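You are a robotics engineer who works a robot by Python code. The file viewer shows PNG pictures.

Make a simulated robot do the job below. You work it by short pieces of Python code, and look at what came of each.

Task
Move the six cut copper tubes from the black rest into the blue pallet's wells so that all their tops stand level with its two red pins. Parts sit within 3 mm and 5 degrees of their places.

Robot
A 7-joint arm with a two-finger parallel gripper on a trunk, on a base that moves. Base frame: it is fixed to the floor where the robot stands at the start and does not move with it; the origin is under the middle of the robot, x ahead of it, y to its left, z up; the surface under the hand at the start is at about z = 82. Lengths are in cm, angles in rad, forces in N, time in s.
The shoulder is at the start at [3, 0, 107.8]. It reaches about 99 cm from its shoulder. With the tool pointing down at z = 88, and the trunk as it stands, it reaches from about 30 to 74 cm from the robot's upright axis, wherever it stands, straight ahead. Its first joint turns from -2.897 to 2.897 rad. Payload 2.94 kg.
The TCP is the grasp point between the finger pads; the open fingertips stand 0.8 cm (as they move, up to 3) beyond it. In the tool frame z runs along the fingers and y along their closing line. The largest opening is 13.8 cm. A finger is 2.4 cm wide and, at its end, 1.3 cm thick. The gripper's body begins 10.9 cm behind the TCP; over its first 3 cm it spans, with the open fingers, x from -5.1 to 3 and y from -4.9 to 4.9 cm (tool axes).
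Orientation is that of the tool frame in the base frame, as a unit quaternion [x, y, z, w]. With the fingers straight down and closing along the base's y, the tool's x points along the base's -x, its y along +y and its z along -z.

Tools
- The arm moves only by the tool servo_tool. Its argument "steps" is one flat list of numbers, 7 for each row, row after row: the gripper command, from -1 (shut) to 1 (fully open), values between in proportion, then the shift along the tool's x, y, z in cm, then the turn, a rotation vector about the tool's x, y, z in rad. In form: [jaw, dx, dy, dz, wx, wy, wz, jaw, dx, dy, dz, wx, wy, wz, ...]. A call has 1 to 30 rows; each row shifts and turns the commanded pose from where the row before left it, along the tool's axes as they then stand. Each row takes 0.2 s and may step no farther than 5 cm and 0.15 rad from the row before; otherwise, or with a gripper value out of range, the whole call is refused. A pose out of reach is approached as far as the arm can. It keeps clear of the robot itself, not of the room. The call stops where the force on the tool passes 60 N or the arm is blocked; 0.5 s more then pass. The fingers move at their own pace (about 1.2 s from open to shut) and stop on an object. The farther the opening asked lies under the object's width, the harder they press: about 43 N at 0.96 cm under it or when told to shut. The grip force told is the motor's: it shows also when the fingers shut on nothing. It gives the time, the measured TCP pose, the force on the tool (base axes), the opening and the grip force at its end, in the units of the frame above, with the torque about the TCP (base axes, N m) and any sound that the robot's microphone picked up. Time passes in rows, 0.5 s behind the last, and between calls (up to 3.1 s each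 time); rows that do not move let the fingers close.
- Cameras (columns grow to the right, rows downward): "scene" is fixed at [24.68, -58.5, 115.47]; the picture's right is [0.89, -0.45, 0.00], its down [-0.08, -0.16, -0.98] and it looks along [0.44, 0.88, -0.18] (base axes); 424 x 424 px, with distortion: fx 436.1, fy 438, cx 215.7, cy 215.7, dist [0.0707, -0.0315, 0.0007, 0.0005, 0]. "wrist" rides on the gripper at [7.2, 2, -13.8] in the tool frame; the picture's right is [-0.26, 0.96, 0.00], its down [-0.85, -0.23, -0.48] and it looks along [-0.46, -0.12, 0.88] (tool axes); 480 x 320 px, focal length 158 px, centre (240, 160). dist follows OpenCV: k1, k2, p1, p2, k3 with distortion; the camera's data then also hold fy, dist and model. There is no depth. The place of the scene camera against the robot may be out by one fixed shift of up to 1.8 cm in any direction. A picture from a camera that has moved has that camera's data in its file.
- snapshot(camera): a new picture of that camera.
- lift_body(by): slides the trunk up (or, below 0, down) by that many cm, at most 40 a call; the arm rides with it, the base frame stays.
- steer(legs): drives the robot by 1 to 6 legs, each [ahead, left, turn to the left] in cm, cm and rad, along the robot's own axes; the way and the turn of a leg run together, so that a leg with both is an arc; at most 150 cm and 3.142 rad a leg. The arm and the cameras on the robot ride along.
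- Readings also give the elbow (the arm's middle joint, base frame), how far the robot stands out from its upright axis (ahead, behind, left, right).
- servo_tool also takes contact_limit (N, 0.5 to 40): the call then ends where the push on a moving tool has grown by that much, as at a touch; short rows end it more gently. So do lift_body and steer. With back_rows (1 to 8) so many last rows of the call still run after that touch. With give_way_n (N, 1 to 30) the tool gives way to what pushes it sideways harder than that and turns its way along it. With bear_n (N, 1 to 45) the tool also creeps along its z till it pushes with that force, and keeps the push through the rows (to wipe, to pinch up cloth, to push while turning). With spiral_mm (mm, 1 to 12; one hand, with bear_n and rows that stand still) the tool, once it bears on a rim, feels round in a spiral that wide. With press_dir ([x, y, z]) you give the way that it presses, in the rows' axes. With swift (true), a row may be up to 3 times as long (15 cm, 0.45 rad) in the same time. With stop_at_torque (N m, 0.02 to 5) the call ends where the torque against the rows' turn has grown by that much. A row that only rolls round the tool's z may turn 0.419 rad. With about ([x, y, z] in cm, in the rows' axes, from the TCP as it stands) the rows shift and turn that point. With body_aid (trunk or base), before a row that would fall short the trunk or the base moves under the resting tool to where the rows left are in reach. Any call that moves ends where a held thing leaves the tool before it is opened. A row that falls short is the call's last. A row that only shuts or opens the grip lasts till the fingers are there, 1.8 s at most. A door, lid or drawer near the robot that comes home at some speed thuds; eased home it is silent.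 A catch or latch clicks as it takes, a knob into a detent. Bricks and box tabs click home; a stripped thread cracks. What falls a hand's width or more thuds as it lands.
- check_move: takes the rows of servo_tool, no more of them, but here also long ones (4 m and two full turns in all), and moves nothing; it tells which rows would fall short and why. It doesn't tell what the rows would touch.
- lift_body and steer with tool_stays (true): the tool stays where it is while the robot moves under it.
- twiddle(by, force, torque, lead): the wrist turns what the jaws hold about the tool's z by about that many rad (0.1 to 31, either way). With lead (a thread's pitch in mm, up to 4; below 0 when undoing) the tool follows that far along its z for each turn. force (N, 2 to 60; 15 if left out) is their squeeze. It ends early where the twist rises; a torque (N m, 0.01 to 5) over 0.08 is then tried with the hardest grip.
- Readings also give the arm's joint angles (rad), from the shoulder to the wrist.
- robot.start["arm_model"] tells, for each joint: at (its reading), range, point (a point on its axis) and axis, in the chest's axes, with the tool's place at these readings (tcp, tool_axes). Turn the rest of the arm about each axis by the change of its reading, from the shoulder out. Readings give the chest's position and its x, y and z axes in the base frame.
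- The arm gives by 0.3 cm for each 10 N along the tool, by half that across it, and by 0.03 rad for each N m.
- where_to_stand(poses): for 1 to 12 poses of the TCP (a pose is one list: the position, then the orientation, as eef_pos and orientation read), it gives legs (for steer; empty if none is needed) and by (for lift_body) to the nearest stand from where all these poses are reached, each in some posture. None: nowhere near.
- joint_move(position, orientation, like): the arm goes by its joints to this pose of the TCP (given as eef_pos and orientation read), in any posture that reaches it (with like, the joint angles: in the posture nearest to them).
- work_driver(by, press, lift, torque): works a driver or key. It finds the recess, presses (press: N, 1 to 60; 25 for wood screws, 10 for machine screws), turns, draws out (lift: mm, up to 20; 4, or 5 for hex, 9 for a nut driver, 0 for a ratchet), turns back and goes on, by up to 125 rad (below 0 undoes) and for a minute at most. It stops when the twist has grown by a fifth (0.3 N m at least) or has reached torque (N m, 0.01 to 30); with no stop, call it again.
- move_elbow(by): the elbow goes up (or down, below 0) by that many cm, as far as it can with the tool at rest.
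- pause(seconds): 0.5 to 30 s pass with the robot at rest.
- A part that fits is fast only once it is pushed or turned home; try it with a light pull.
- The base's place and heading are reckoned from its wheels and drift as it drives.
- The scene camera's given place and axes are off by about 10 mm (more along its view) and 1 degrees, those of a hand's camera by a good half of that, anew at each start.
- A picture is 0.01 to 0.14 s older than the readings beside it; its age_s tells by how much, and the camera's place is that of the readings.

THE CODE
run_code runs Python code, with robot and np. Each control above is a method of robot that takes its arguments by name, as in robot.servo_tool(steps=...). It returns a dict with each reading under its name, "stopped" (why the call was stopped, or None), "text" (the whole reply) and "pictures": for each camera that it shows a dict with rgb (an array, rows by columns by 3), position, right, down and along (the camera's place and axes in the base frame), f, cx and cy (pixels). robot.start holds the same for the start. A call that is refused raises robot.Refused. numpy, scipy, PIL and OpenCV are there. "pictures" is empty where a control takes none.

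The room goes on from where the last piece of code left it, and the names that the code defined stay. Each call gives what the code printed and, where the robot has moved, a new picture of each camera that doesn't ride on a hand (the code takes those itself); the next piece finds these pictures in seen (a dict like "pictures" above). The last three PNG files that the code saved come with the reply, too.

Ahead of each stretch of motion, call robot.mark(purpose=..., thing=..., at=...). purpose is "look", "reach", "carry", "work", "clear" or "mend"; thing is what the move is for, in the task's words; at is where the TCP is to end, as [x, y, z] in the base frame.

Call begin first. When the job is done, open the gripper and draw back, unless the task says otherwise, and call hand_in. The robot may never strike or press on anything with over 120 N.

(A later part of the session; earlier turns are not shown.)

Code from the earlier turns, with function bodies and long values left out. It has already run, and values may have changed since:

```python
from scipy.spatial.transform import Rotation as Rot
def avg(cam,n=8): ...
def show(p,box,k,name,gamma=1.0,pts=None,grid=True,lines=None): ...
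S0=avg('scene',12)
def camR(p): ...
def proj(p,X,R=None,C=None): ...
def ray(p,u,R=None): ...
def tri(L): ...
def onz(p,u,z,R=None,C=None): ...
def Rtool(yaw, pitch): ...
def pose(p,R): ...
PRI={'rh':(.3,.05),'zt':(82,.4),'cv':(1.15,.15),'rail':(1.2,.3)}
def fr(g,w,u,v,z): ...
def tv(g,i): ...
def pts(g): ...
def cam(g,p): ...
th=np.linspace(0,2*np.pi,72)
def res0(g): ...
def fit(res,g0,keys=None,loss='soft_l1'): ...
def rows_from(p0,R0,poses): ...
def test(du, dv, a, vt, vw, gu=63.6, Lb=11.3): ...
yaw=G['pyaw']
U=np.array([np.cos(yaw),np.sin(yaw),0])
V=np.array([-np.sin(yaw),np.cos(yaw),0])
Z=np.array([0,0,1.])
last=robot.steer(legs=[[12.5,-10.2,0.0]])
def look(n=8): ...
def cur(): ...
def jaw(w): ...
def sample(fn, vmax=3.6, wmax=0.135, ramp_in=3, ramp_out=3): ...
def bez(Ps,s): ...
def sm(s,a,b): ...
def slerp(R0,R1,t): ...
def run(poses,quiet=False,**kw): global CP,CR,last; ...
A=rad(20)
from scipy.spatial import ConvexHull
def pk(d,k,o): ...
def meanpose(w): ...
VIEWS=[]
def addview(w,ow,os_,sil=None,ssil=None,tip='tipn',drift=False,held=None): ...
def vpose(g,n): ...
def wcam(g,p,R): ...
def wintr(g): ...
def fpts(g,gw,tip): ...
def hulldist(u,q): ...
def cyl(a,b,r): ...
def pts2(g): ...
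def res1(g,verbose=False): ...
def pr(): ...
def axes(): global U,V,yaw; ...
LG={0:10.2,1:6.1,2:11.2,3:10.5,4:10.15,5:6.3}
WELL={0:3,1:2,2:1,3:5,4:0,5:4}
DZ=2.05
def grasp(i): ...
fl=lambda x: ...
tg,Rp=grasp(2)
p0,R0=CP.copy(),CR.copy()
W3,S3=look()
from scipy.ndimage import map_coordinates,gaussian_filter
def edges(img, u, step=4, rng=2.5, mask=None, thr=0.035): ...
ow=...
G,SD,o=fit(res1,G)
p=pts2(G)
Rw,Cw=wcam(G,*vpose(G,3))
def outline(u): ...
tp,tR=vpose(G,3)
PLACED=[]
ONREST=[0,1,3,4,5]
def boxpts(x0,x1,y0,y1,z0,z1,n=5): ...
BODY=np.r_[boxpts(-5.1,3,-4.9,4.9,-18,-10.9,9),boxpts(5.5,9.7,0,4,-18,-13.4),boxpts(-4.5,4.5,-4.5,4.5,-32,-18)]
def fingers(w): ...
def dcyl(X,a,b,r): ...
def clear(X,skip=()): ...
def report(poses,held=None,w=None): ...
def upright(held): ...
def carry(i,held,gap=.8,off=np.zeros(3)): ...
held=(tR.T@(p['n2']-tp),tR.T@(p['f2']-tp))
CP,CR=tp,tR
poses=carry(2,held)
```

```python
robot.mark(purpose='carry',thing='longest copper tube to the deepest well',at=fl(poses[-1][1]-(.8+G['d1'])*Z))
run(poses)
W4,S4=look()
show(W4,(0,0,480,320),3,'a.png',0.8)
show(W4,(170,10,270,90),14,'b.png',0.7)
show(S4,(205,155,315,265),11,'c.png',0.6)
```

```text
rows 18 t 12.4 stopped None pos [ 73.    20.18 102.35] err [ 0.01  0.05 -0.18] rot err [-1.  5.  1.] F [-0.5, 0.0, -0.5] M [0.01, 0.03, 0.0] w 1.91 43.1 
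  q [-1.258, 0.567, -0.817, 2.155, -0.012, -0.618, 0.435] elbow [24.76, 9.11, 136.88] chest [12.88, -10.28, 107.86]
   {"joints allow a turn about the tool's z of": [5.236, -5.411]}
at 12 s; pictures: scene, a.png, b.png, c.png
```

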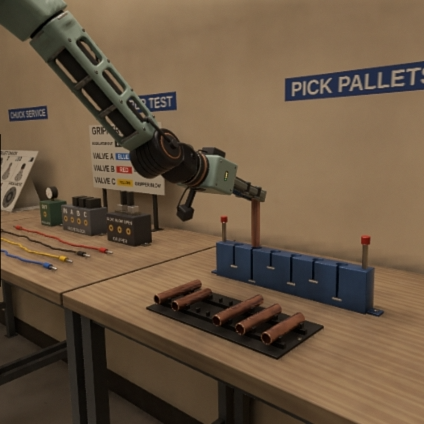

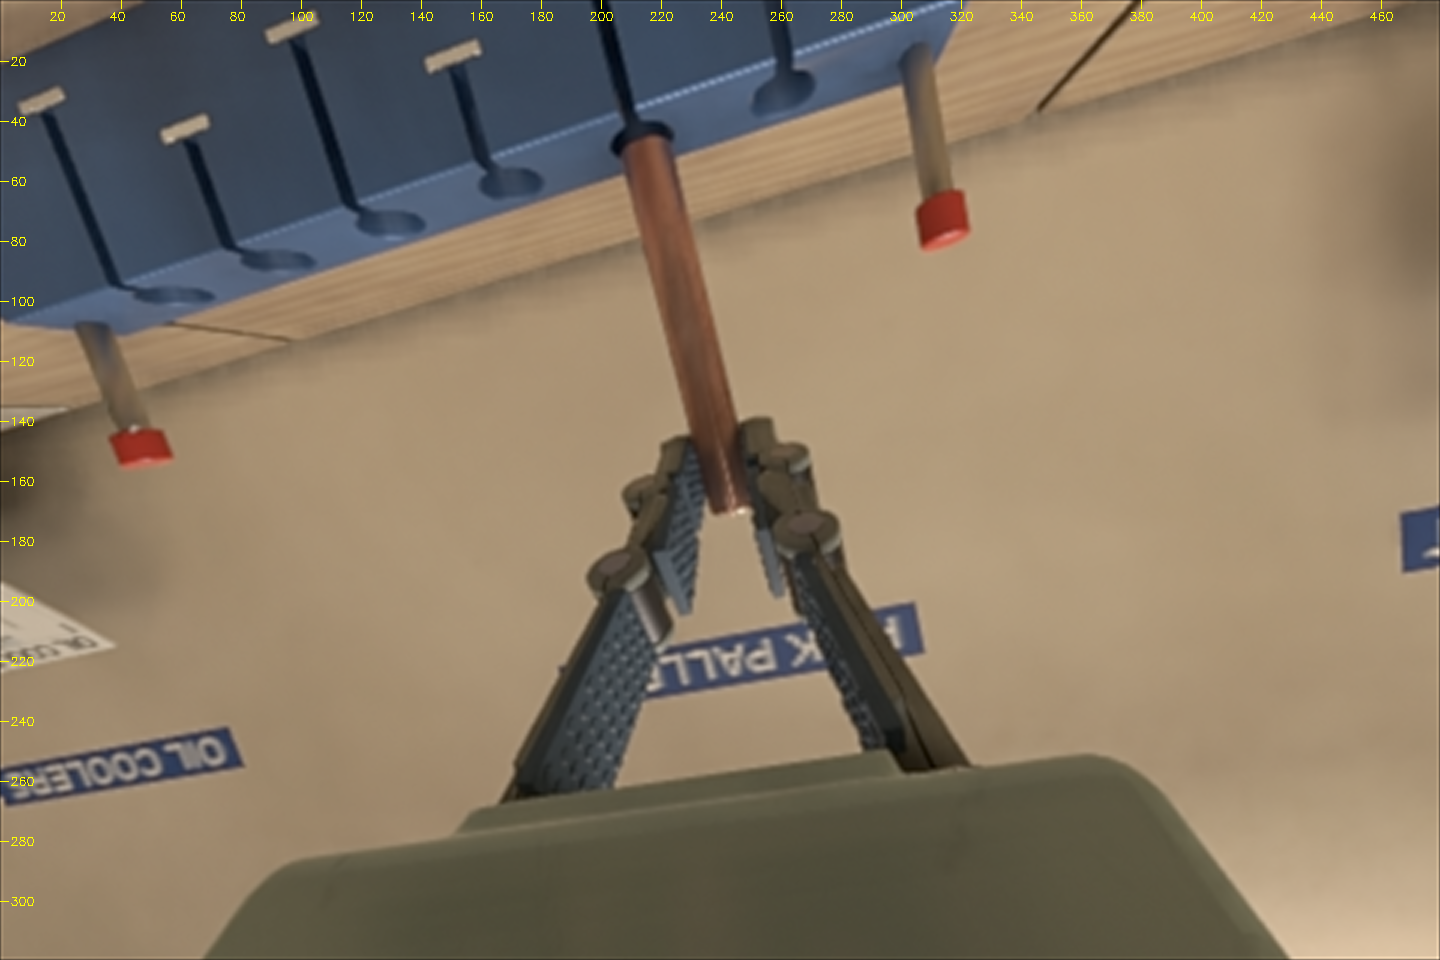

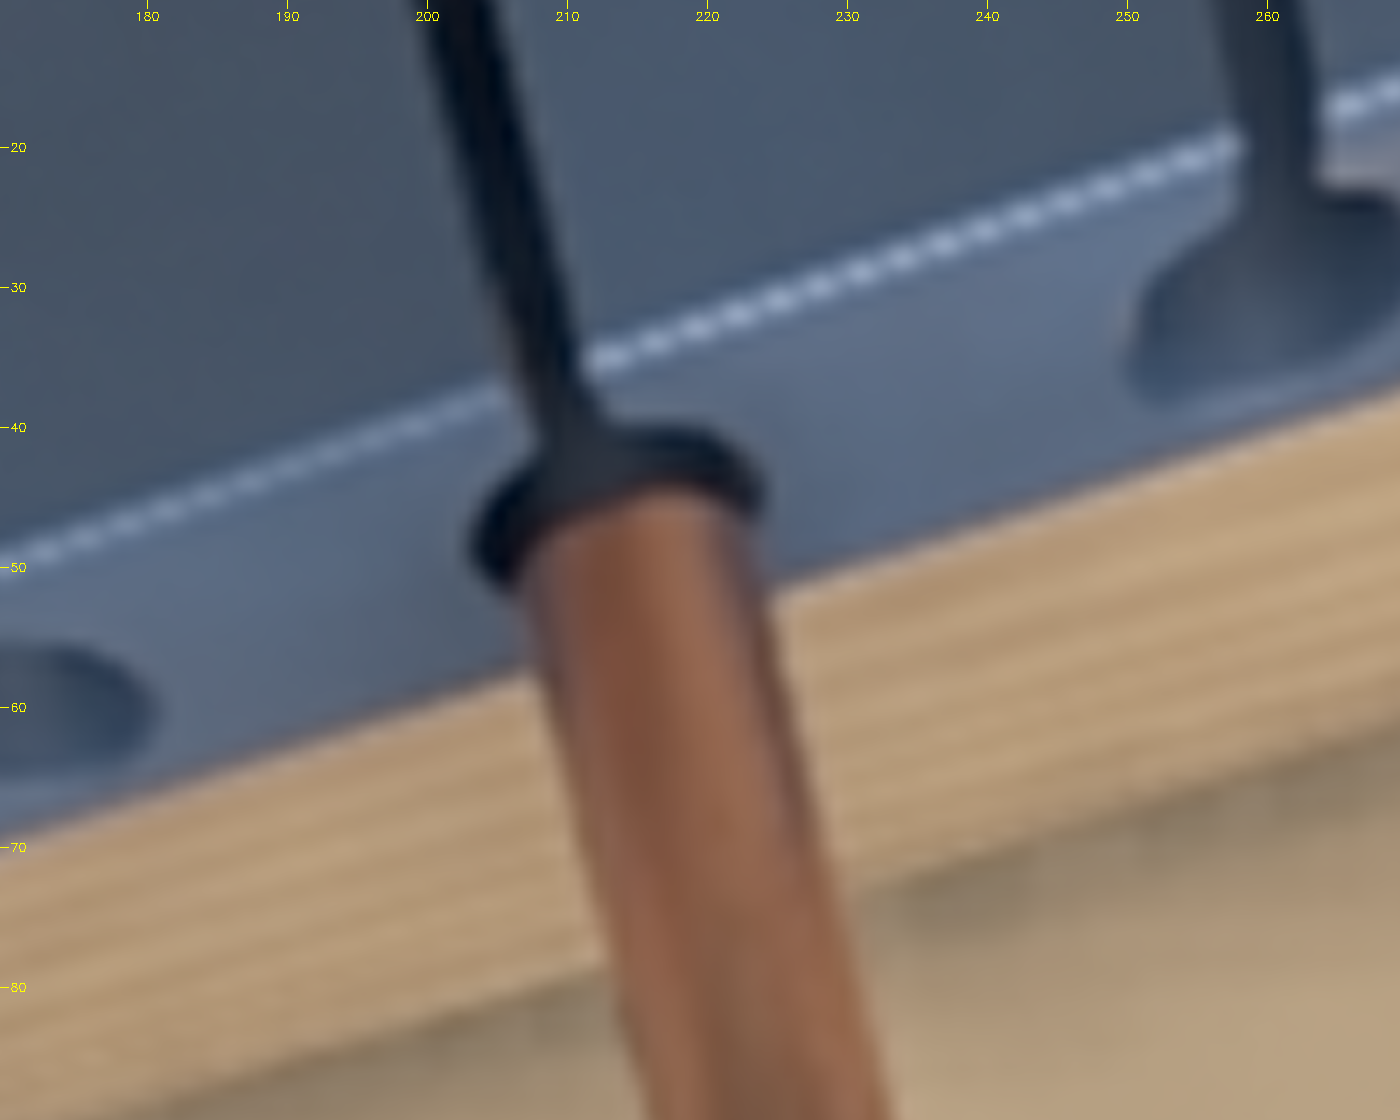

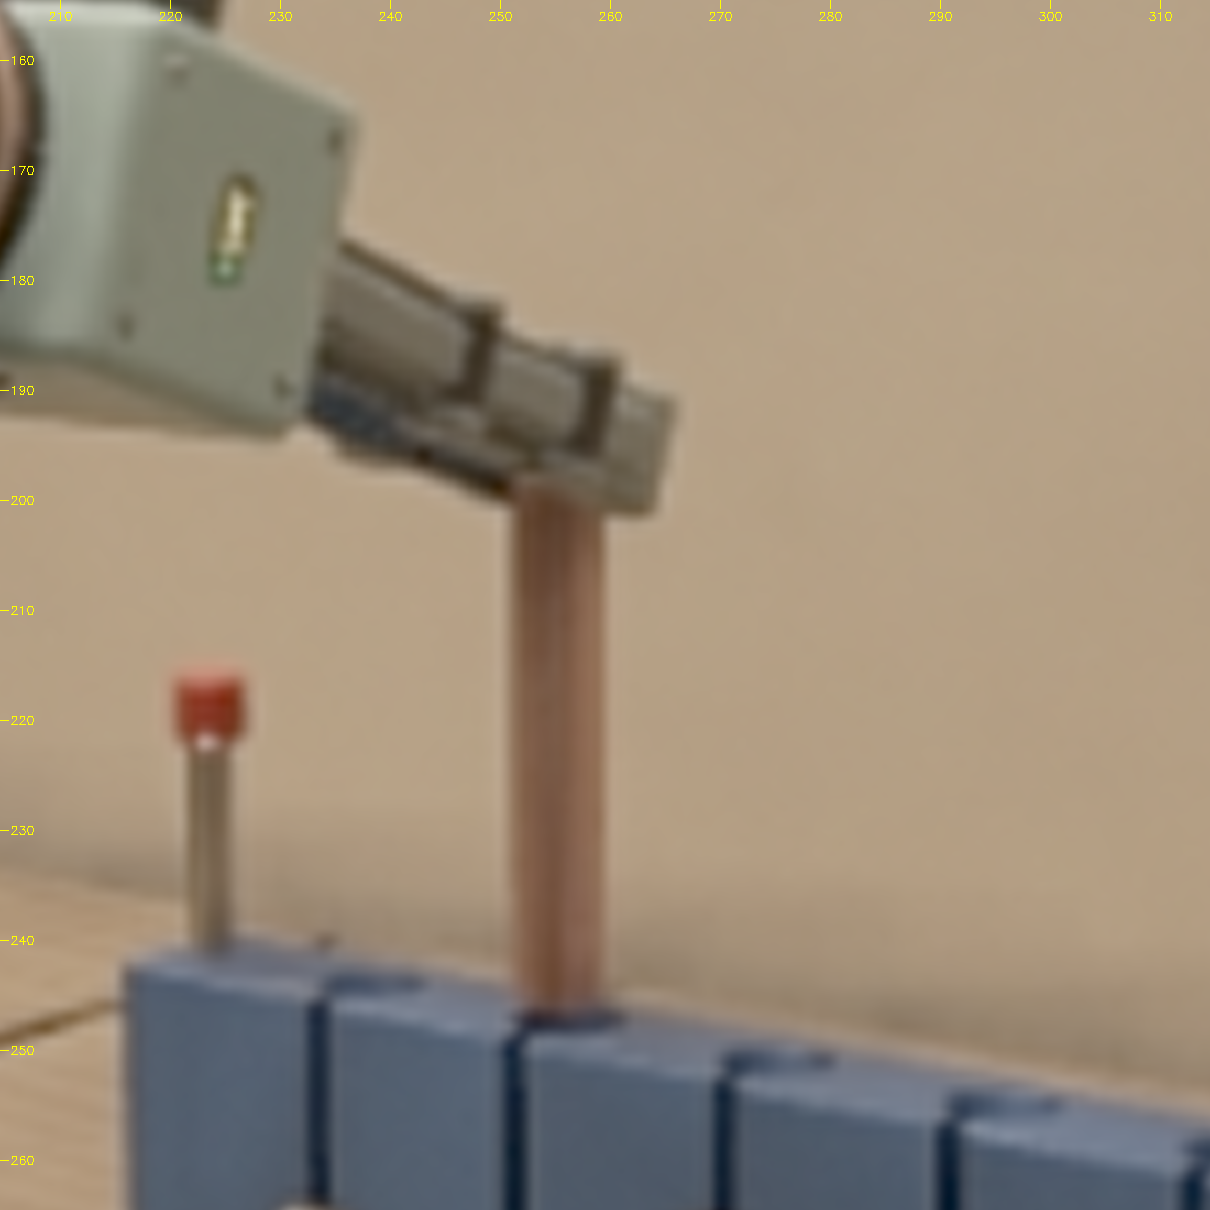

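```python
show(W4,(0,0,190,165),7,'a.png',0.7)
show(W4,(190,0,340,100),9,'b.png',0.7)
```

```text
at 12 s; pictures: a.png, b.png
```

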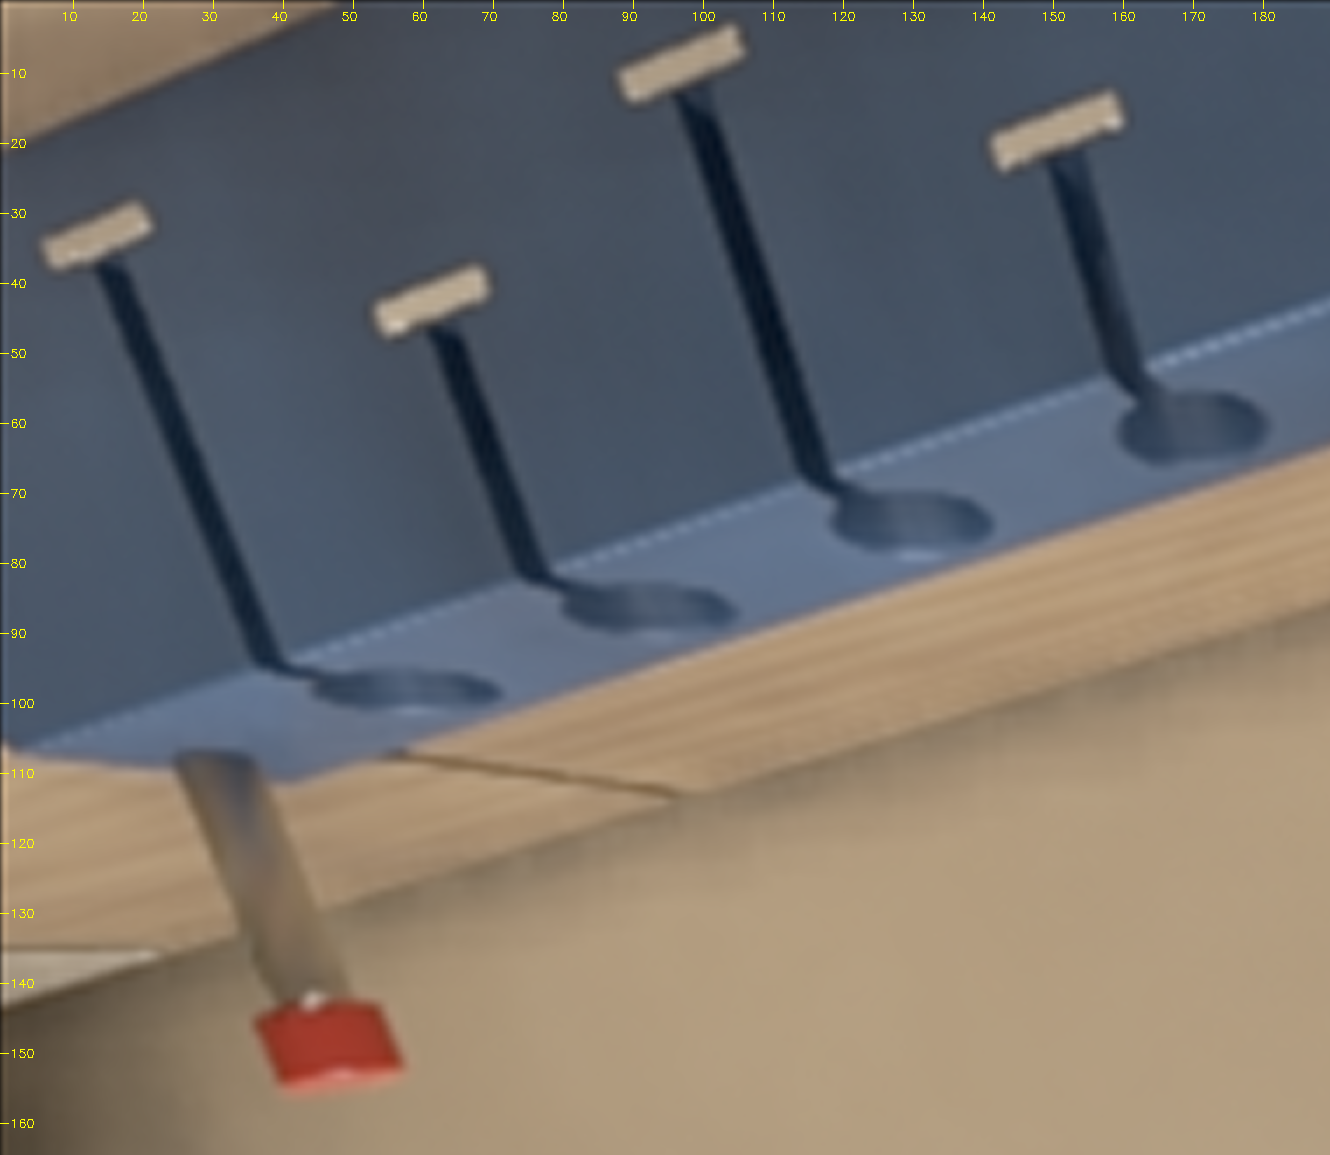

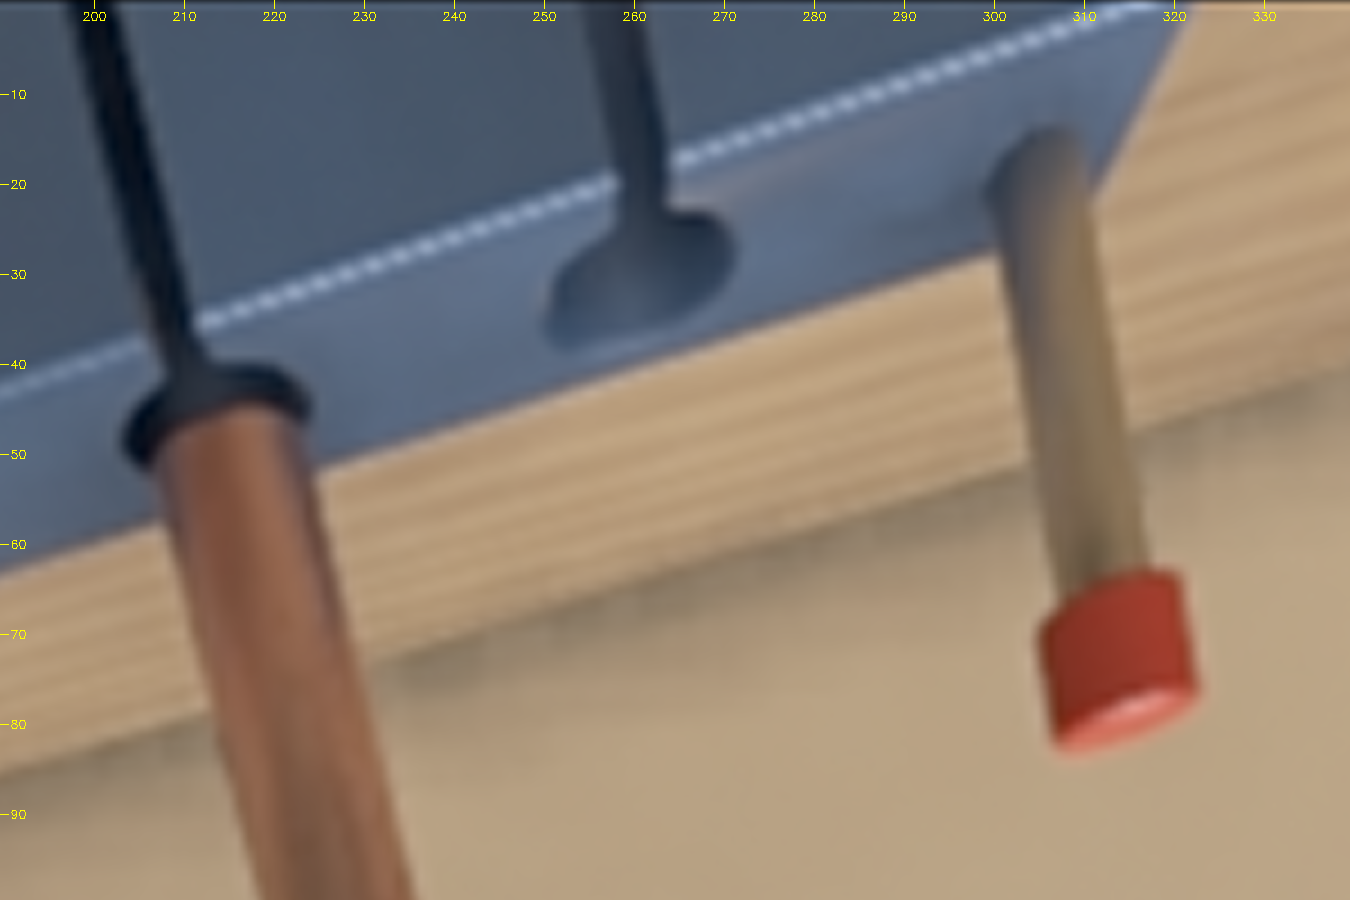

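```python
ow=pk(dict(m5=(97,236),m4=(432,301),m3=(681,64),m2=(1057,131),w5=(406,689),w4=(650,607),w3=(912,521),w2=(1193,427),s5=(268,662),s4=(534,575),s3=(817,478),s2=(1124,372),pin1=(342,1080),pt2=(295,783)),7,(0,0))
ow.update(pk(dict(w1=(217,421),w0=(640,281),s1=(172,335),s0=(644,171),pin0=(1126,720)),9,(190,0)))
addview(W4,ow,{},tip='tipc')
HELD=[]
def heldw(g,h):
    p=pts2(g);gp,gR=vpose(g,h['g']);tp,tR=vpose(g,h['v']);n='h%d'%h['v']
    a=gR.T@(p['n%d'%h['i']]-gp)+[g[n+'a'+k] for k in 'xyz'];b=gR.T@(p['f%d'%h['i']]-gp)+[g[n+'b'+k] for k in 'xyz']
    return tp+tR@a,tp+tR@b,(a,b)
def res2(g):
    r=[res1(g)]
    for h in HELD:
        a,b,_=heldw(g,h);c=cyl(a,b,g['tr'])
        r.append(hulldist(proj(wintr(g),c,*wcam(g,*vpose(g,h['v']))),h['we'])/.5)
        r.append(hulldist(proj(S0,c,*cam(g,S0)),h['se'])/.4)
    return np.concatenate(r)
h=dict(i=2,g=3,v=4)
for e in 'ab':
    for k in 'xyz': G['h4'+e+k]=0.;PRI['h4'+e+k]=(0,.08 if (e,k)==('a','z') else .04)
G,SD,o=fit(res1,G)
a,b,_=heldw(G,h);c=cyl(a,b,G['tr'])
h['we']=edges(W4,proj(wintr(G),c,*wcam(G,*vpose(G,4))),step=4,mask=lambda q:q[1]<136)
h['se']=edges(S4,proj(S0,c,*cam(G,S0)),step=3,mask=lambda q:q[1]>203)
B=np.array([U,V,Z]);print('before',B@(a-pts2(G)['w1']),B@(b-a),len(h['we']),len(h['se']))
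HELD.append(h)
G,SD,o=fit(res2,G);res1(G,True);pr();axes();B=np.array([U,V,Z])
a,b,held=heldw(G,h);c=cyl(a,b,G['tr']);p=pts2(G)
print('after',B@(a-p['w1']),B@(b-a),vpose(G,4)[0]-CP)
ring=lambda c,r:c+r*(np.outer(np.cos(th),U)+np.outer(np.sin(th),V))
Rw,Cw=wcam(G,*vpose(G,4))
show(W4,(145,10,285,100),10,'a.png',0.7,pts=h['we'],lines=[outline(proj(wintr(G),c,Rw,Cw))]+[proj(wintr(G),ring(p['w%d'%j],1.1),Rw,Cw) for j in range(6)])
show(S4,(225,195,305,265),14,'b.png',0.7,pts=h['se'],lines=[outline(proj(S0,c,*cam(G,S0)))]+[proj(S0,ring(p['w%d'%j],1.1),*cam(G,S0)) for j in range(6)])
```

```text
before [-0.18  0.05  0.53] [ 0.05  0.01 12.79] 49 31
0 rms 0.31 {'pt0': [-1.5, 0.0]}
0 rms 0.22 {}
1 rms 0.32 {'m4': [0.9, -0.6], 'T-M': [0.9, 0.2]}
1 rms 0.45 {}
2 rms 0.32 {'ca1': [0.6, -0.9], 'pt1': [-0.8, -0.1]}
2 rms 0.31 {}
3 rms 0.32 {'pt0': [0.6, 1.0]}
3 rms 0.22 {}
4 rms 0.21 {}
px=77.495(0.075)  py=13.779(0.055)  pyaw=0.376(0.002)  zt=82.131(0.097)  H=7.857(0.052)  pitch=4.996(0.015)  pinv=16.774(0.051)  pinh=5.905(0.029)  hw=1.769(0.019)  hl=17.854(0.062)  rx=60.287(0.060)  ry=6.965(0.054)  ryaw=0.376(0.002)  rw=6.931(0.029)  rl=14.971(0.049)  rh=0.285(0.044)  tz=2.312(0.052)  tr=0.883(0.005)  ra=-4.143(0.032)  rb=2.034(0.032)  ch=2.084(0.053)  cv=1.219(0.018)  d0=4.796(0.044)  n0=-6.209(0.034)  L0=11.313(0.047)  tv0=0.012(0.022)  d1=7.138(0.087)  n1=-6.211(0.034)  L1=8.951(0.044)  tv1=0.016(0.019)  d2=3.121(0.032)  n2=-6.214(0.038)  L2=12.791(0.056)  tv2=0.008(0.019)  d3=5.539(0.035)  n3=-6.244(0.045)  L3=12.154(0.069)  tv3=-0.001(0.018)  d4=3.914(0.035)  n4=-6.247(0.042)  L4=10.572(0.057)  tv4=-0.026(0.020)  d5=6.314(0.037)  n5=-6.229(0.046)  L5=9.760(0.058)  tv5=-0.030(0.026)  s_x=0.665(0.192)  s_y=0.807(0.165)  s_z=0.279(0.236)  s_a=-0.003(0.002)  s_b=-0.006(0.002)  s_c=0.020(0.001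)  w_x=0.639(0.054)  w_y=0.152(0.029)  w_z=-0.276(0.076)  w_a=-0.003(0.002)  w_b=-0.009(0.002)  w_c=-0.012(0.001)  wf=158.152(0.407)  fw=1.164(0.027)  kx=1.329(0.043)  ky1=1.380(0.020)  ky2=1.478(0.019)  k1=3.686(0.064)  k2=7.664(0.060)  tipo=0.768(0.065)  tipn=2.885(0.071)  rsv=14.447(0.061)  v0x=0.136(0.110)  v0y=-0.125(0.146)  v0z=0.025(0.067)  v0a=-0.000(0.002)  v0b=-0.001(0.002)  v0c=-0.000(0.003)  v1x=0.009(0.064)  v1y=-0.002(0.067)  v1z=-0.010(0.065)  v1a=-0.001(0.002)  v1b=-0.001(0.002)  v1c=-0.000(0.002)  v2x=0.024(0.052)  v2y=0.019(0.049)  v2z=-0.022(0.051)  v2a=-0.002(0.002)  v2b=0.002(0.002)  v2c=-0.000(0.002)  v3x=-0.004(0.052)  v3y=-0.021(0.049)  v3z=0.020(0.055)  v3a=-0.000(0.002)  v3b=0.002(0.002)  v3c=-0.001(0.002)  tipc=2.772(0.071)  v4x=-0.039(0.072)  v4y=0.009(0.056)  v4z=-0.013(0.063)  v4a=-0.001(0.002)  v4b=-0.001(0.002)  v4c=0.000(0.002)  h4ax=0.021(0.029)  h4ay=0.033(0.022)  h4az=-0.003(0.058)  h4bx=0.004(0.040)  h4by=0.049(0.031)  h4bz=-0.012(0.040)
after [-0.18  0.09  0.51] [ 0.04  0.03 12.81] [-0.06  0.02 -0.2 ]
at 12 s; pictures: a.png, b.png
```

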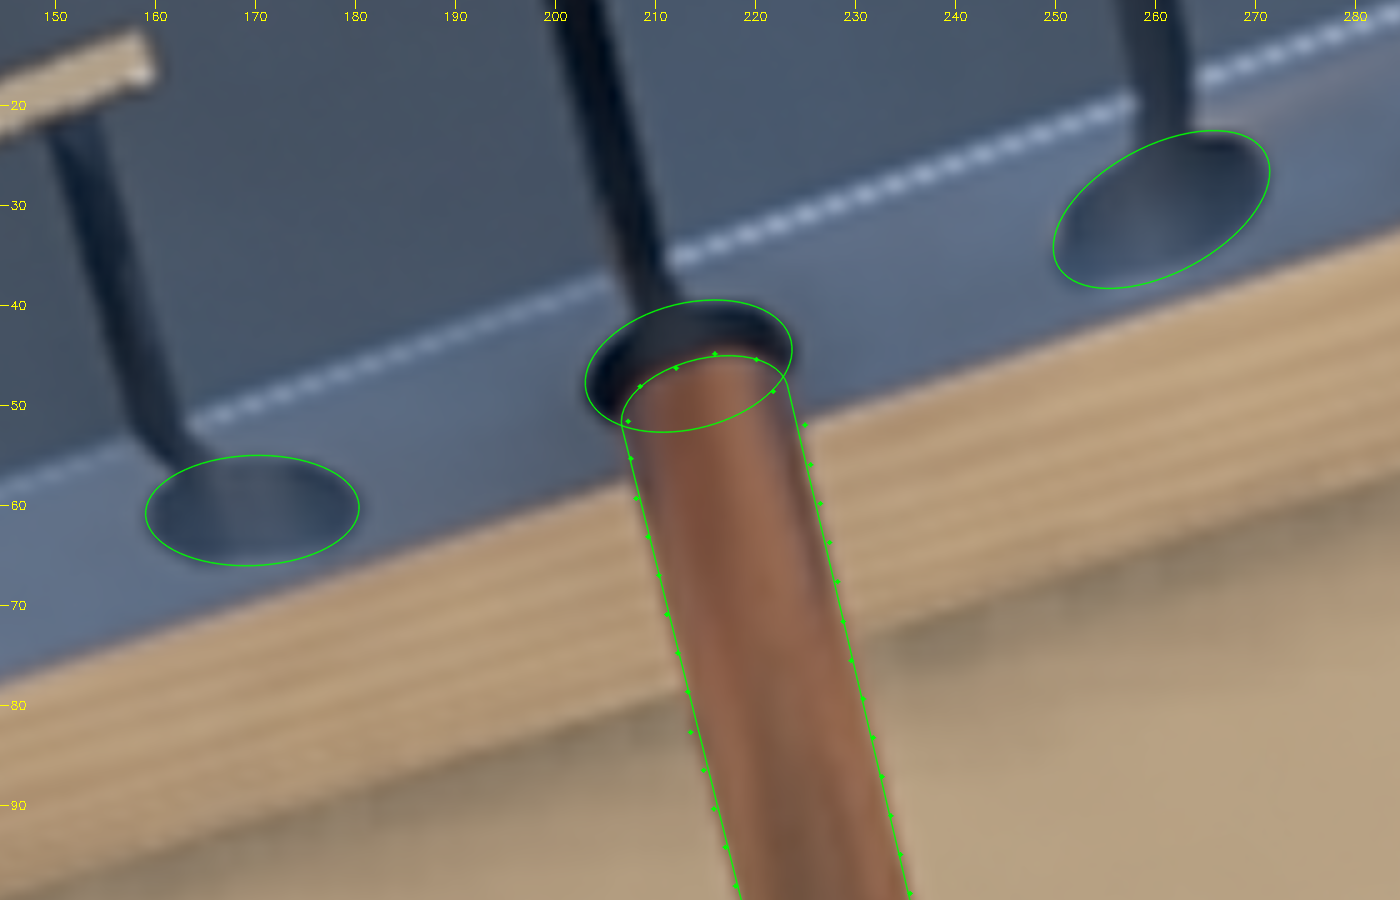

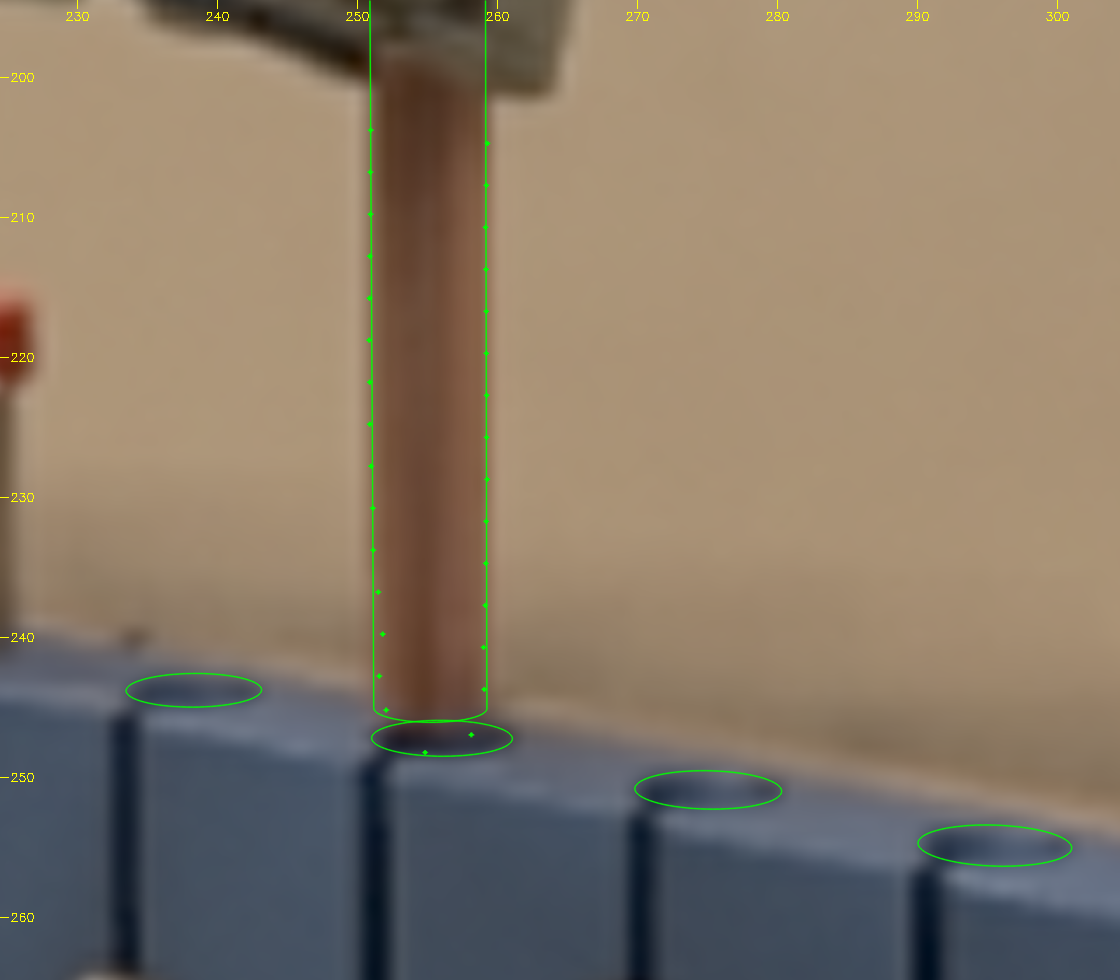

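```python
def insert(off,depth,dR=np.zeros(3),heldb=None,over=.1,lim=4):
    # off: tube end minus well mouth, in (u,v,z)
    lat=-(off[0]*U+off[1]*V);tot=off[2]+depth+over
    ds=[.08,.18]
    while ds[-1]<tot-1e-6:
        d=ds[-1];st=.2 if d<off[2]+.3 else min(.5,max(.12,(tot-d)*.45))
        ds.append(min(tot,d+st))
    p0,R0=CP.copy(),CR.copy();out=[]
    for k,d in enumerate(ds):
        f=min(1,.7*(k+1));R=Rot.from_rotvec(dR*f).as_matrix()@R0
        out.append((-1,p0+lat*f-d*Z+((R0-R)@heldb if heldb is not None else 0),R))
    return out
CP,CR=vpose(G,4)
off=B@(a-p['w1'])
poses=insert(off,6.95);print(len(poses))
robot.mark(purpose='carry',thing='longest copper tube into the deepest well',at=fl(poses[-1][1]))
z0=CP[2]
run(poses,contact_limit=4);print(last['text']);print('down',z0-last['eef_pos'][2])
W5,S5=look()
show(W5,(0,0,480,320),3,'a.png',0.8)
show(S5,(205,190,315,300),10,'c.png',0.6)
```

```text
22
rows 22 t 16.6 stopped stopped in row 18: the force on the tool changed by as much as was asked; the commanded pose now lies on the row's line, as far along as the tool got pos [73.23 20.24 96.06] err [0.1  0.1  1.28] rot err [1. 3. 1.] F [-0.7, -1.3, -0.2] M [-0.04, 0.09, -0.05] w 1.91 42.6 
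  q [-1.208, 0.737, -0.759, 2.15, 0.03, -0.752, 0.499] elbow [27.32, 12.87, 132.53] chest [12.87, -10.3, 107.82]
   {"joints allow a turn about the tool's z of": [5.061, -5.236], 'stopped in row 18': "the force on the tool changed by as much as was asked; the commanded pose now lies on the row's line, as far along as the tool got"}
time_s: 16.6
eef_pos: [73.23, 20.24, 96.06]
orientation: [-0.154, 0.805, 0.107, 0.562]
force: [-0.7, -1.3, -0.2]
moment: [-0.04, 0.09, -0.05]
gripper_width: 1.91
gripper_force: 42.6
joint angles: [-1.208, 0.737, -0.759, 2.15, 0.03, -0.752, 0.499]
elbow: [27.32, 12.87, 132.53]
joints allow a turn about the tool's z of: [5.061, -5.236]
trunk travel left (down, up): [-29.8, 15.6]
robot x, y, heading: [12.91, -10.22, 0.001]
stands out: [63.9, 28.3, 33.9, 28.3]
chest position: [12.87, -10.3, 107.82]
chest axes: [[1.0, -0.0024, 0.0001], [0.0024, 1.0, 0.0001], [-0.0001, -0.0001, 1.0]]
stopped in row 18: the force on the tool changed by as much as was asked; the commanded pose now lies on the row's line, as far along as the tool got
down 6.274083449311632
at 17 s; pictures: scene, a.png, c.png
```

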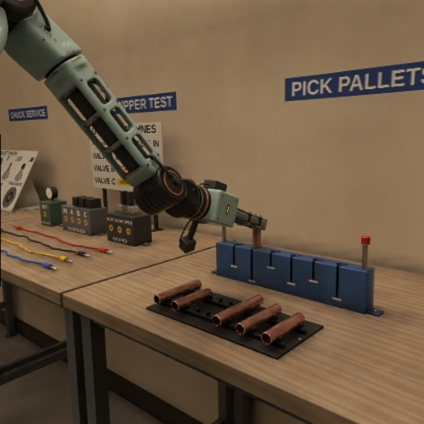

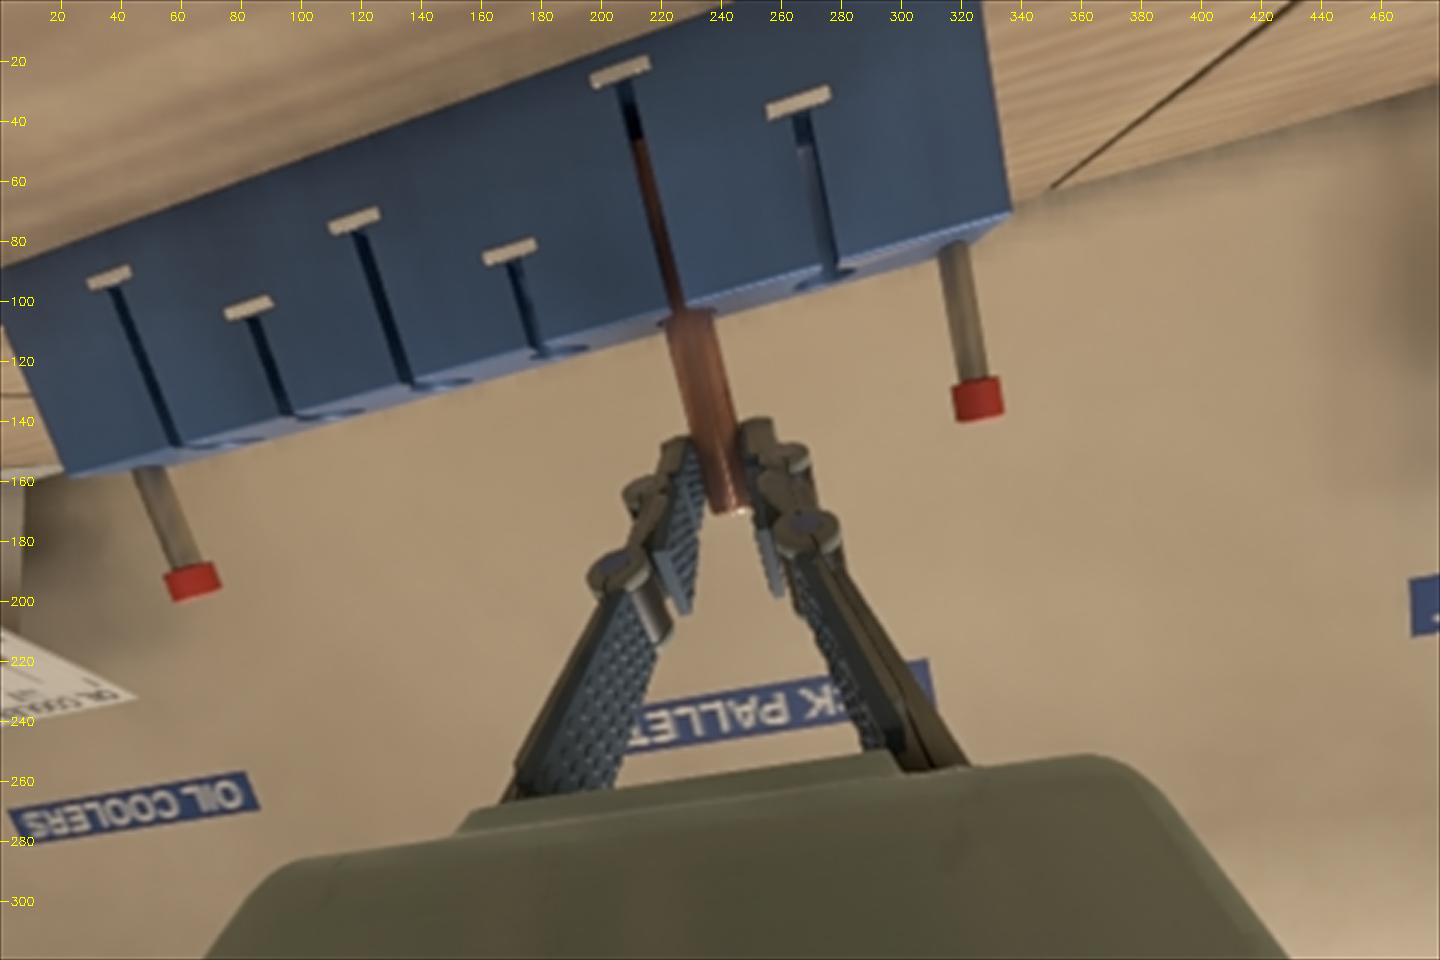

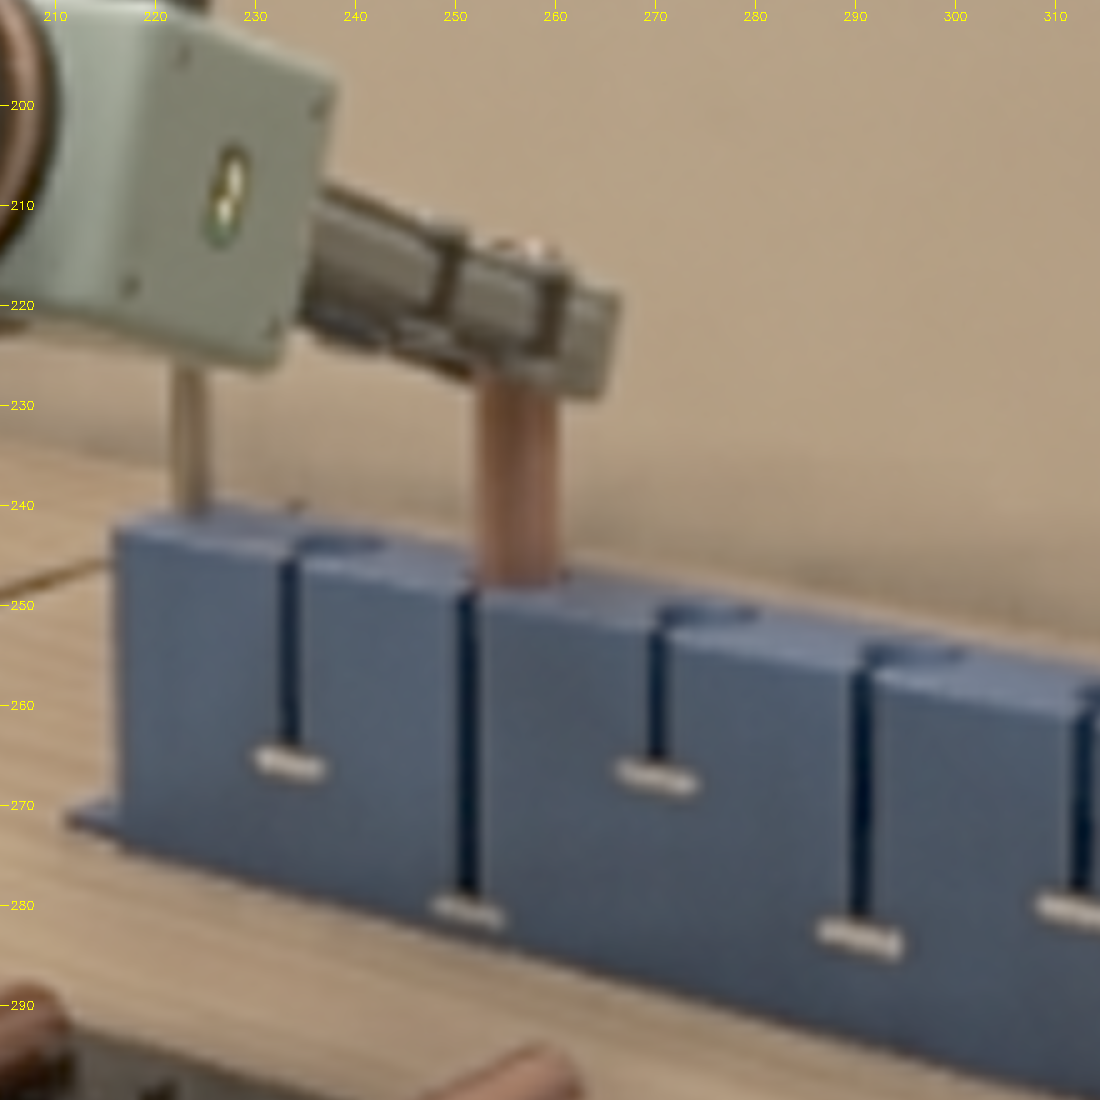

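```python
from scipy.ndimage import label,binary_dilation
def blob(img,u,kind,rad_):
    I=img['rgb'];Hh,Ww=I.shape[:2];x0,y0=int(max(0,u[0]-rad_)),int(max(0,u[1]-rad_));x1,y1=int(min(Ww,u[0]+rad_+1)),int(min(Hh,u[1]+rad_+1))
    if not(3<u[0]<Ww-4 and 3<u[1]<Hh-4): return None
    J=I[y0:y1,x0:x1]
    f=J@[.3,.59,.11] if kind=='m' else (J[...,0]-J[...,1])/(J[...,0]+J[...,1]+10)
    cx,cy=int(round(u[0]))-x0,int(round(u[1]))-y0;sub=f[max(0,cy-2):cy+3,max(0,cx-2):cx+3];hi=np.percentile(sub,85);lo=np.percentile(f,35)
    if (kind=='m' and hi<lo*1.5) or (kind!='m' and hi<.35): return None
    L,n=label(f>((hi+lo)/2 if kind=='m' else lo+.3*(hi-lo)));ids=L[max(0,cy-2):cy+3,max(0,cx-2):cx+3];ids=ids[ids>0]
    if not len(ids): return None
    m=L==np.bincount(ids).argmax()
    if m[0].any() or m[-1].any() or m[:,0].any() or m[:,-1].any(): return None
    wgt=np.clip((f-lo)/(hi-lo)*2-.5,0,1)*binary_dilation(m) if kind=='m' else m*1.
    yy,xx=np.mgrid[y0:y1,x0:x1];return np.array([(wgt*xx).sum(),(wgt*yy).sum()])/wgt.sum(),wgt.sum()
_p2=pts2
def pts2(g):
    p=_p2(g)
    for j in (0,1): p['head%d'%j]=p['pin%d'%j]-g.get('hh',.65)*Z
    return p
G['hh']=.65
def autopal(w,pose=None):
    tp,tR=meanpose(w) if pose is None else pose;Rw,Cw=wcam(G,tp,tR);p=pts2(G);o={}
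    for k in ['m%d'%j for j in range(6)]+['head0','head1']:
        if (p[k]-Cw)@Rw[:,2]<3: continue
        u=proj(wintr(G),p[k],Rw,Cw)
        sh=p[k]+np.array([.85*V+.2*Z,.85*V-.2*Z,-.85*V+.2*Z,-.85*V-.2*Z]) if k[0]=='m' else cyl(p[k]-.65*Z,p[k]+.65*Z,.75)
        pu=proj(wintr(G),sh,Rw,Cw);ar=ConvexHull(pu).volume
        r=blob(w,u,k[0],np.abs(pu-u).max()+6)
        if r is not None and .7<r[1]/ar<1.5 and np.linalg.norm(r[0]-u)<5: o[k]=r[0]
    return o
o4=autopal(W4,vpose(G,4));print({k:(o4[k]-VIEWS[4]['ow'].get(k,0)) for k in o4})
VIEWS[4]['ow'].update(o4)
def vkeys(n): return ['v%d%s'%(n,k) for k in 'xyzabc']
def addheld(w,s,i,gv,inwell=False,full=False):
    global G,SD
    addview(w,autopal(w),{},tip='tipc');n=len(VIEWS)-1;h=dict(i=i,g=gv,v=n);hk=[]
    for e in 'ab':
        for k in 'xyz': K='h%d'%n+e+k;hk.append(K);G[K]=0.;PRI[K]=(0,.08 if (e,k)==('a','z') else .15 if k=='y' else .04)
    def rv(g):
        p=pts2(g);O=VIEWS[n]['ow']
        e=proj(wintr(g),[p[k] for k in O],*wcam(g,*vpose(g,n)))-np.array(list(O.values()))
        return np.r_[e.ravel()/.35,[(g[k]-PRI[k][0])/PRI[k][1] for k in vkeys(n)+hk]]
    G,_,o=fit(rv,G,vkeys(n))
    def rh(g):
        a,b,_=heldw(g,h);c=cyl(a,b,g['tr'])
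        return np.r_[rv(g),hulldist(proj(wintr(g),c,*wcam(g,*vpose(g,n))),h['we'])/.5,hulldist(proj(S0,c,*cam(g,S0)),h['se'])/.4]
    wm=pts2(G)['w%d'%WELL[i]]
    for it in range(2):
        a,b,_=heldw(G,h);c=cyl(a,b,G['tr']);tp,tR=vpose(G,n);cw=wcam(G,tp,tR)
        ys0=proj(S0,tp+tR@[1.5,-2,2.9],*cam(G,S0))[1]+1.5;ys1=proj(S0,(wm if inwell else a)+1.0*Z,*cam(G,S0))[1]
        yw=proj(wintr(G),wm+.7*Z,*cw)[1] if inwell else 0
        h['we']=edges(w,proj(wintr(G),c,*cw),step=4,mask=lambda q:yw<q[1]<136).reshape(-1,2)
        h['se']=edges(s,proj(S0,c,*cam(G,S0)),step=2,mask=lambda q:ys0<q[1]<ys1).reshape(-1,2)
        G,_,o=fit(rh,G,vkeys(n)+hk)
    HELD.append(h)
    print('marks',list(VIEWS[n]['ow']),'edges',len(h['we']),len(h['se']),'rms',np.sqrt(np.mean(o.fun**2)).round(2))
    if full: G,SD,o=fit(res2,G)
    a,b,hd=heldw(G,h);wm=pts2(G)['w%d'%WELL[i]]
    print('end-mouth',B@(a-wm),'axis',B@(b-a),'top over pins %.2f'%(b[2]-pts2(G)['pin0'][2]),'slip',np.array([G[k] for k in hk]),'pose-CP',B@(vpose(G,n)[0]-CP))
    return n,a,b,hd
n,a,b,hd=addheld(W5,S5,2,3,inwell=True,full=True)
res1(G,True);pr()
```

```text
{'m2': array([-0.  , -0.12]), 'm3': array([-0.02,  0.08]), 'm4': array([-0.12,  0.01]), 'm5': array([0.12, 0.16]), 'head0': array([313.82,  72.87]), 'head1': array([ 46.45, 148.9 ])}
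marks ['m0', 'm1', 'm2', 'm3', 'm4', 'm5', 'head0', 'head1'] edges 12 10 rms 0.54
end-mouth [ 0.03 -0.06 -5.65] axis [ 0.08  0.11 12.8 ] top over pins 1.24 slip [-0.   -0.02  0.02 -0.    0.08  0.01] pose-CP [-0.07 -0.06  0.11]
0 rms 0.31 {'pt0': [-1.5, -0.0]}
0 rms 0.22 {}
1 rms 0.32 {'m4': [0.9, -0.6], 'T-M': [0.9, 0.1]}
1 rms 0.45 {}
2 rms 0.32 {'ca1': [0.6, -0.9], 'pt1': [-0.8, -0.1]}
2 rms 0.31 {}
3 rms 0.31 {'pt0': [0.5, 0.8]}
3 rms 0.21 {}
4 rms 0.22 {}
5 rms 0.11 {}
px=77.509(0.067)  py=13.798(0.049)  pyaw=0.376(0.002)  zt=82.129(0.085)  H=7.857(0.051)  pitch=4.996(0.014)  pinv=16.786(0.049)  pinh=5.911(0.028)  hw=1.770(0.018)  hl=17.865(0.059)  rx=60.296(0.057)  ry=6.976(0.051)  ryaw=0.376(0.002)  rw=6.934(0.028)  rl=14.978(0.047)  rh=0.284(0.045)  tz=2.311(0.052)  tr=0.884(0.005)  ra=-4.146(0.032)  rb=2.033(0.032)  ch=2.084(0.053)  cv=1.219(0.017)  d0=4.758(0.036)  n0=-6.212(0.034)  L0=11.319(0.045)  tv0=0.017(0.021)  d1=7.127(0.040)  n1=-6.214(0.034)  L1=8.955(0.044)  tv1=0.018(0.019)  d2=3.136(0.027)  n2=-6.216(0.038)  L2=12.796(0.055)  tv2=0.009(0.019)  d3=5.537(0.030)  n3=-6.247(0.045)  L3=12.159(0.068)  tv3=-0.002(0.018)  d4=3.931(0.031)  n4=-6.250(0.042)  L4=10.576(0.056)  tv4=-0.028(0.020)  d5=6.318(0.034)  n5=-6.231(0.046)  L5=9.763(0.057)  tv5=-0.034(0.026)  s_x=0.707(0.184)  s_y=0.804(0.161)  s_z=0.254(0.228)  s_a=-0.003(0.002)  s_b=-0.007(0.002)  s_c=0.020(0.001)  w_x=0.635(0.051)  w_y=0.152(0.028)  w_z=-0.290(0.067)  w_a=-0.003(0.002)  w_b=-0.009(0.002)  w_c=-0.012(0.001)  wf=158.146(0.396)  fw=1.163(0.027)  kx=1.324(0.040)  ky1=1.381(0.019)  ky2=1.479(0.019)  k1=3.684(0.063)  k2=7.665(0.059)  tipo=0.756(0.063)  tipn=2.874(0.069)  rsv=14.452(0.059)  v0x=0.131(0.108)  v0y=-0.117(0.144)  v0z=0.028(0.068)  v0a=-0.000(0.002)  v0b=-0.001(0.002)  v0c=-0.000(0.003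)  v1x=0.011(0.063)  v1y=0.002(0.066)  v1z=-0.009(0.065)  v1a=-0.001(0.002)  v1b=-0.001(0.002)  v1c=-0.000(0.002)  v2x=0.023(0.051)  v2y=0.028(0.046)  v2z=-0.027(0.050)  v2a=-0.002(0.002)  v2b=0.002(0.002)  v2c=-0.000(0.001)  v3x=-0.003(0.051)  v3y=-0.009(0.046)  v3z=0.014(0.053)  v3a=-0.000(0.002)  v3b=0.002(0.002)  v3c=-0.000(0.001)  tipc=2.761(0.069)  v4x=-0.019(0.056)  v4y=0.022(0.050)  v4z=-0.018(0.051)  v4a=0.000(0.002)  v4b=-0.001(0.002)  v4c=0.001(0.002)  h4ax=0.020(0.029)  h4ay=0.034(0.021)  h4az=-0.014(0.057)  h4bx=0.006(0.040)  h4by=0.051(0.031)  h4bz=-0.017(0.042)  hh=0.620(0.035)  v5x=-0.021(0.056)  v5y=-0.039(0.051)  v5z=0.011(0.054)  v5a=-0.001(0.002)  v5b=0.000(0.002)  v5c=-0.001(0.002)  h5ax=-0.001(0.040)  h5ay=-0.016(0.106)  h5az=0.016(0.076)  h5bx=-0.002(0.040)  h5by=0.078(0.073)  h5bz=0.007(0.039)
at 17 s; pictures: none, as the robot has not moved
```

```python
CP,CR=vpose(G,n);p0=CP.copy()
poses=[(-1,p0-.05*U-.02*V-d*Z,CR) for d in (.15,.4,.65,.88,1.05,1.17,1.27,1.35)]
run(poses,contact_limit=6);print('down',p0[2]-last['eef_pos'][2])
W6,S6=look()
n,a,b,hd=addheld(W6,S6,2,3,inwell=True)
show(W6,(0,0,480,320),3,'a.png',0.8)
```

```text
rows 8 t 19.1 stopped None pos [73.21 20.06 94.87] err [ 0.06 -0.07  0.05] rot err [ 3. -1.  4.] F [-1.4, 1.3, -0.4] M [0.05, 0.06, -0.01] w 1.91 42.3 
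  q [-1.194, 0.77, -0.742, 2.152, 0.042, -0.787, 0.506] elbow [27.77, 13.93, 131.72] chest [12.87, -10.28, 107.82]
   {"joints allow a turn about the tool's z of": [5.061, -5.236]}
down 1.2971793412000494
marks ['m0', 'm1', 'm2', 'm3', 'm4', 'm5', 'head0', 'head1'] edges 6 4 rms 0.36
end-mouth [-0.05 -0.07 -6.94] axis [ 0.06  0.06 12.79] top over pins -0.06 slip [ 0.    0.02 -0.03  0.01  0.08 -0.02] pose-CP [-0.03 -0.04  0.04]
at 19 s; pictures: scene, a.png
```

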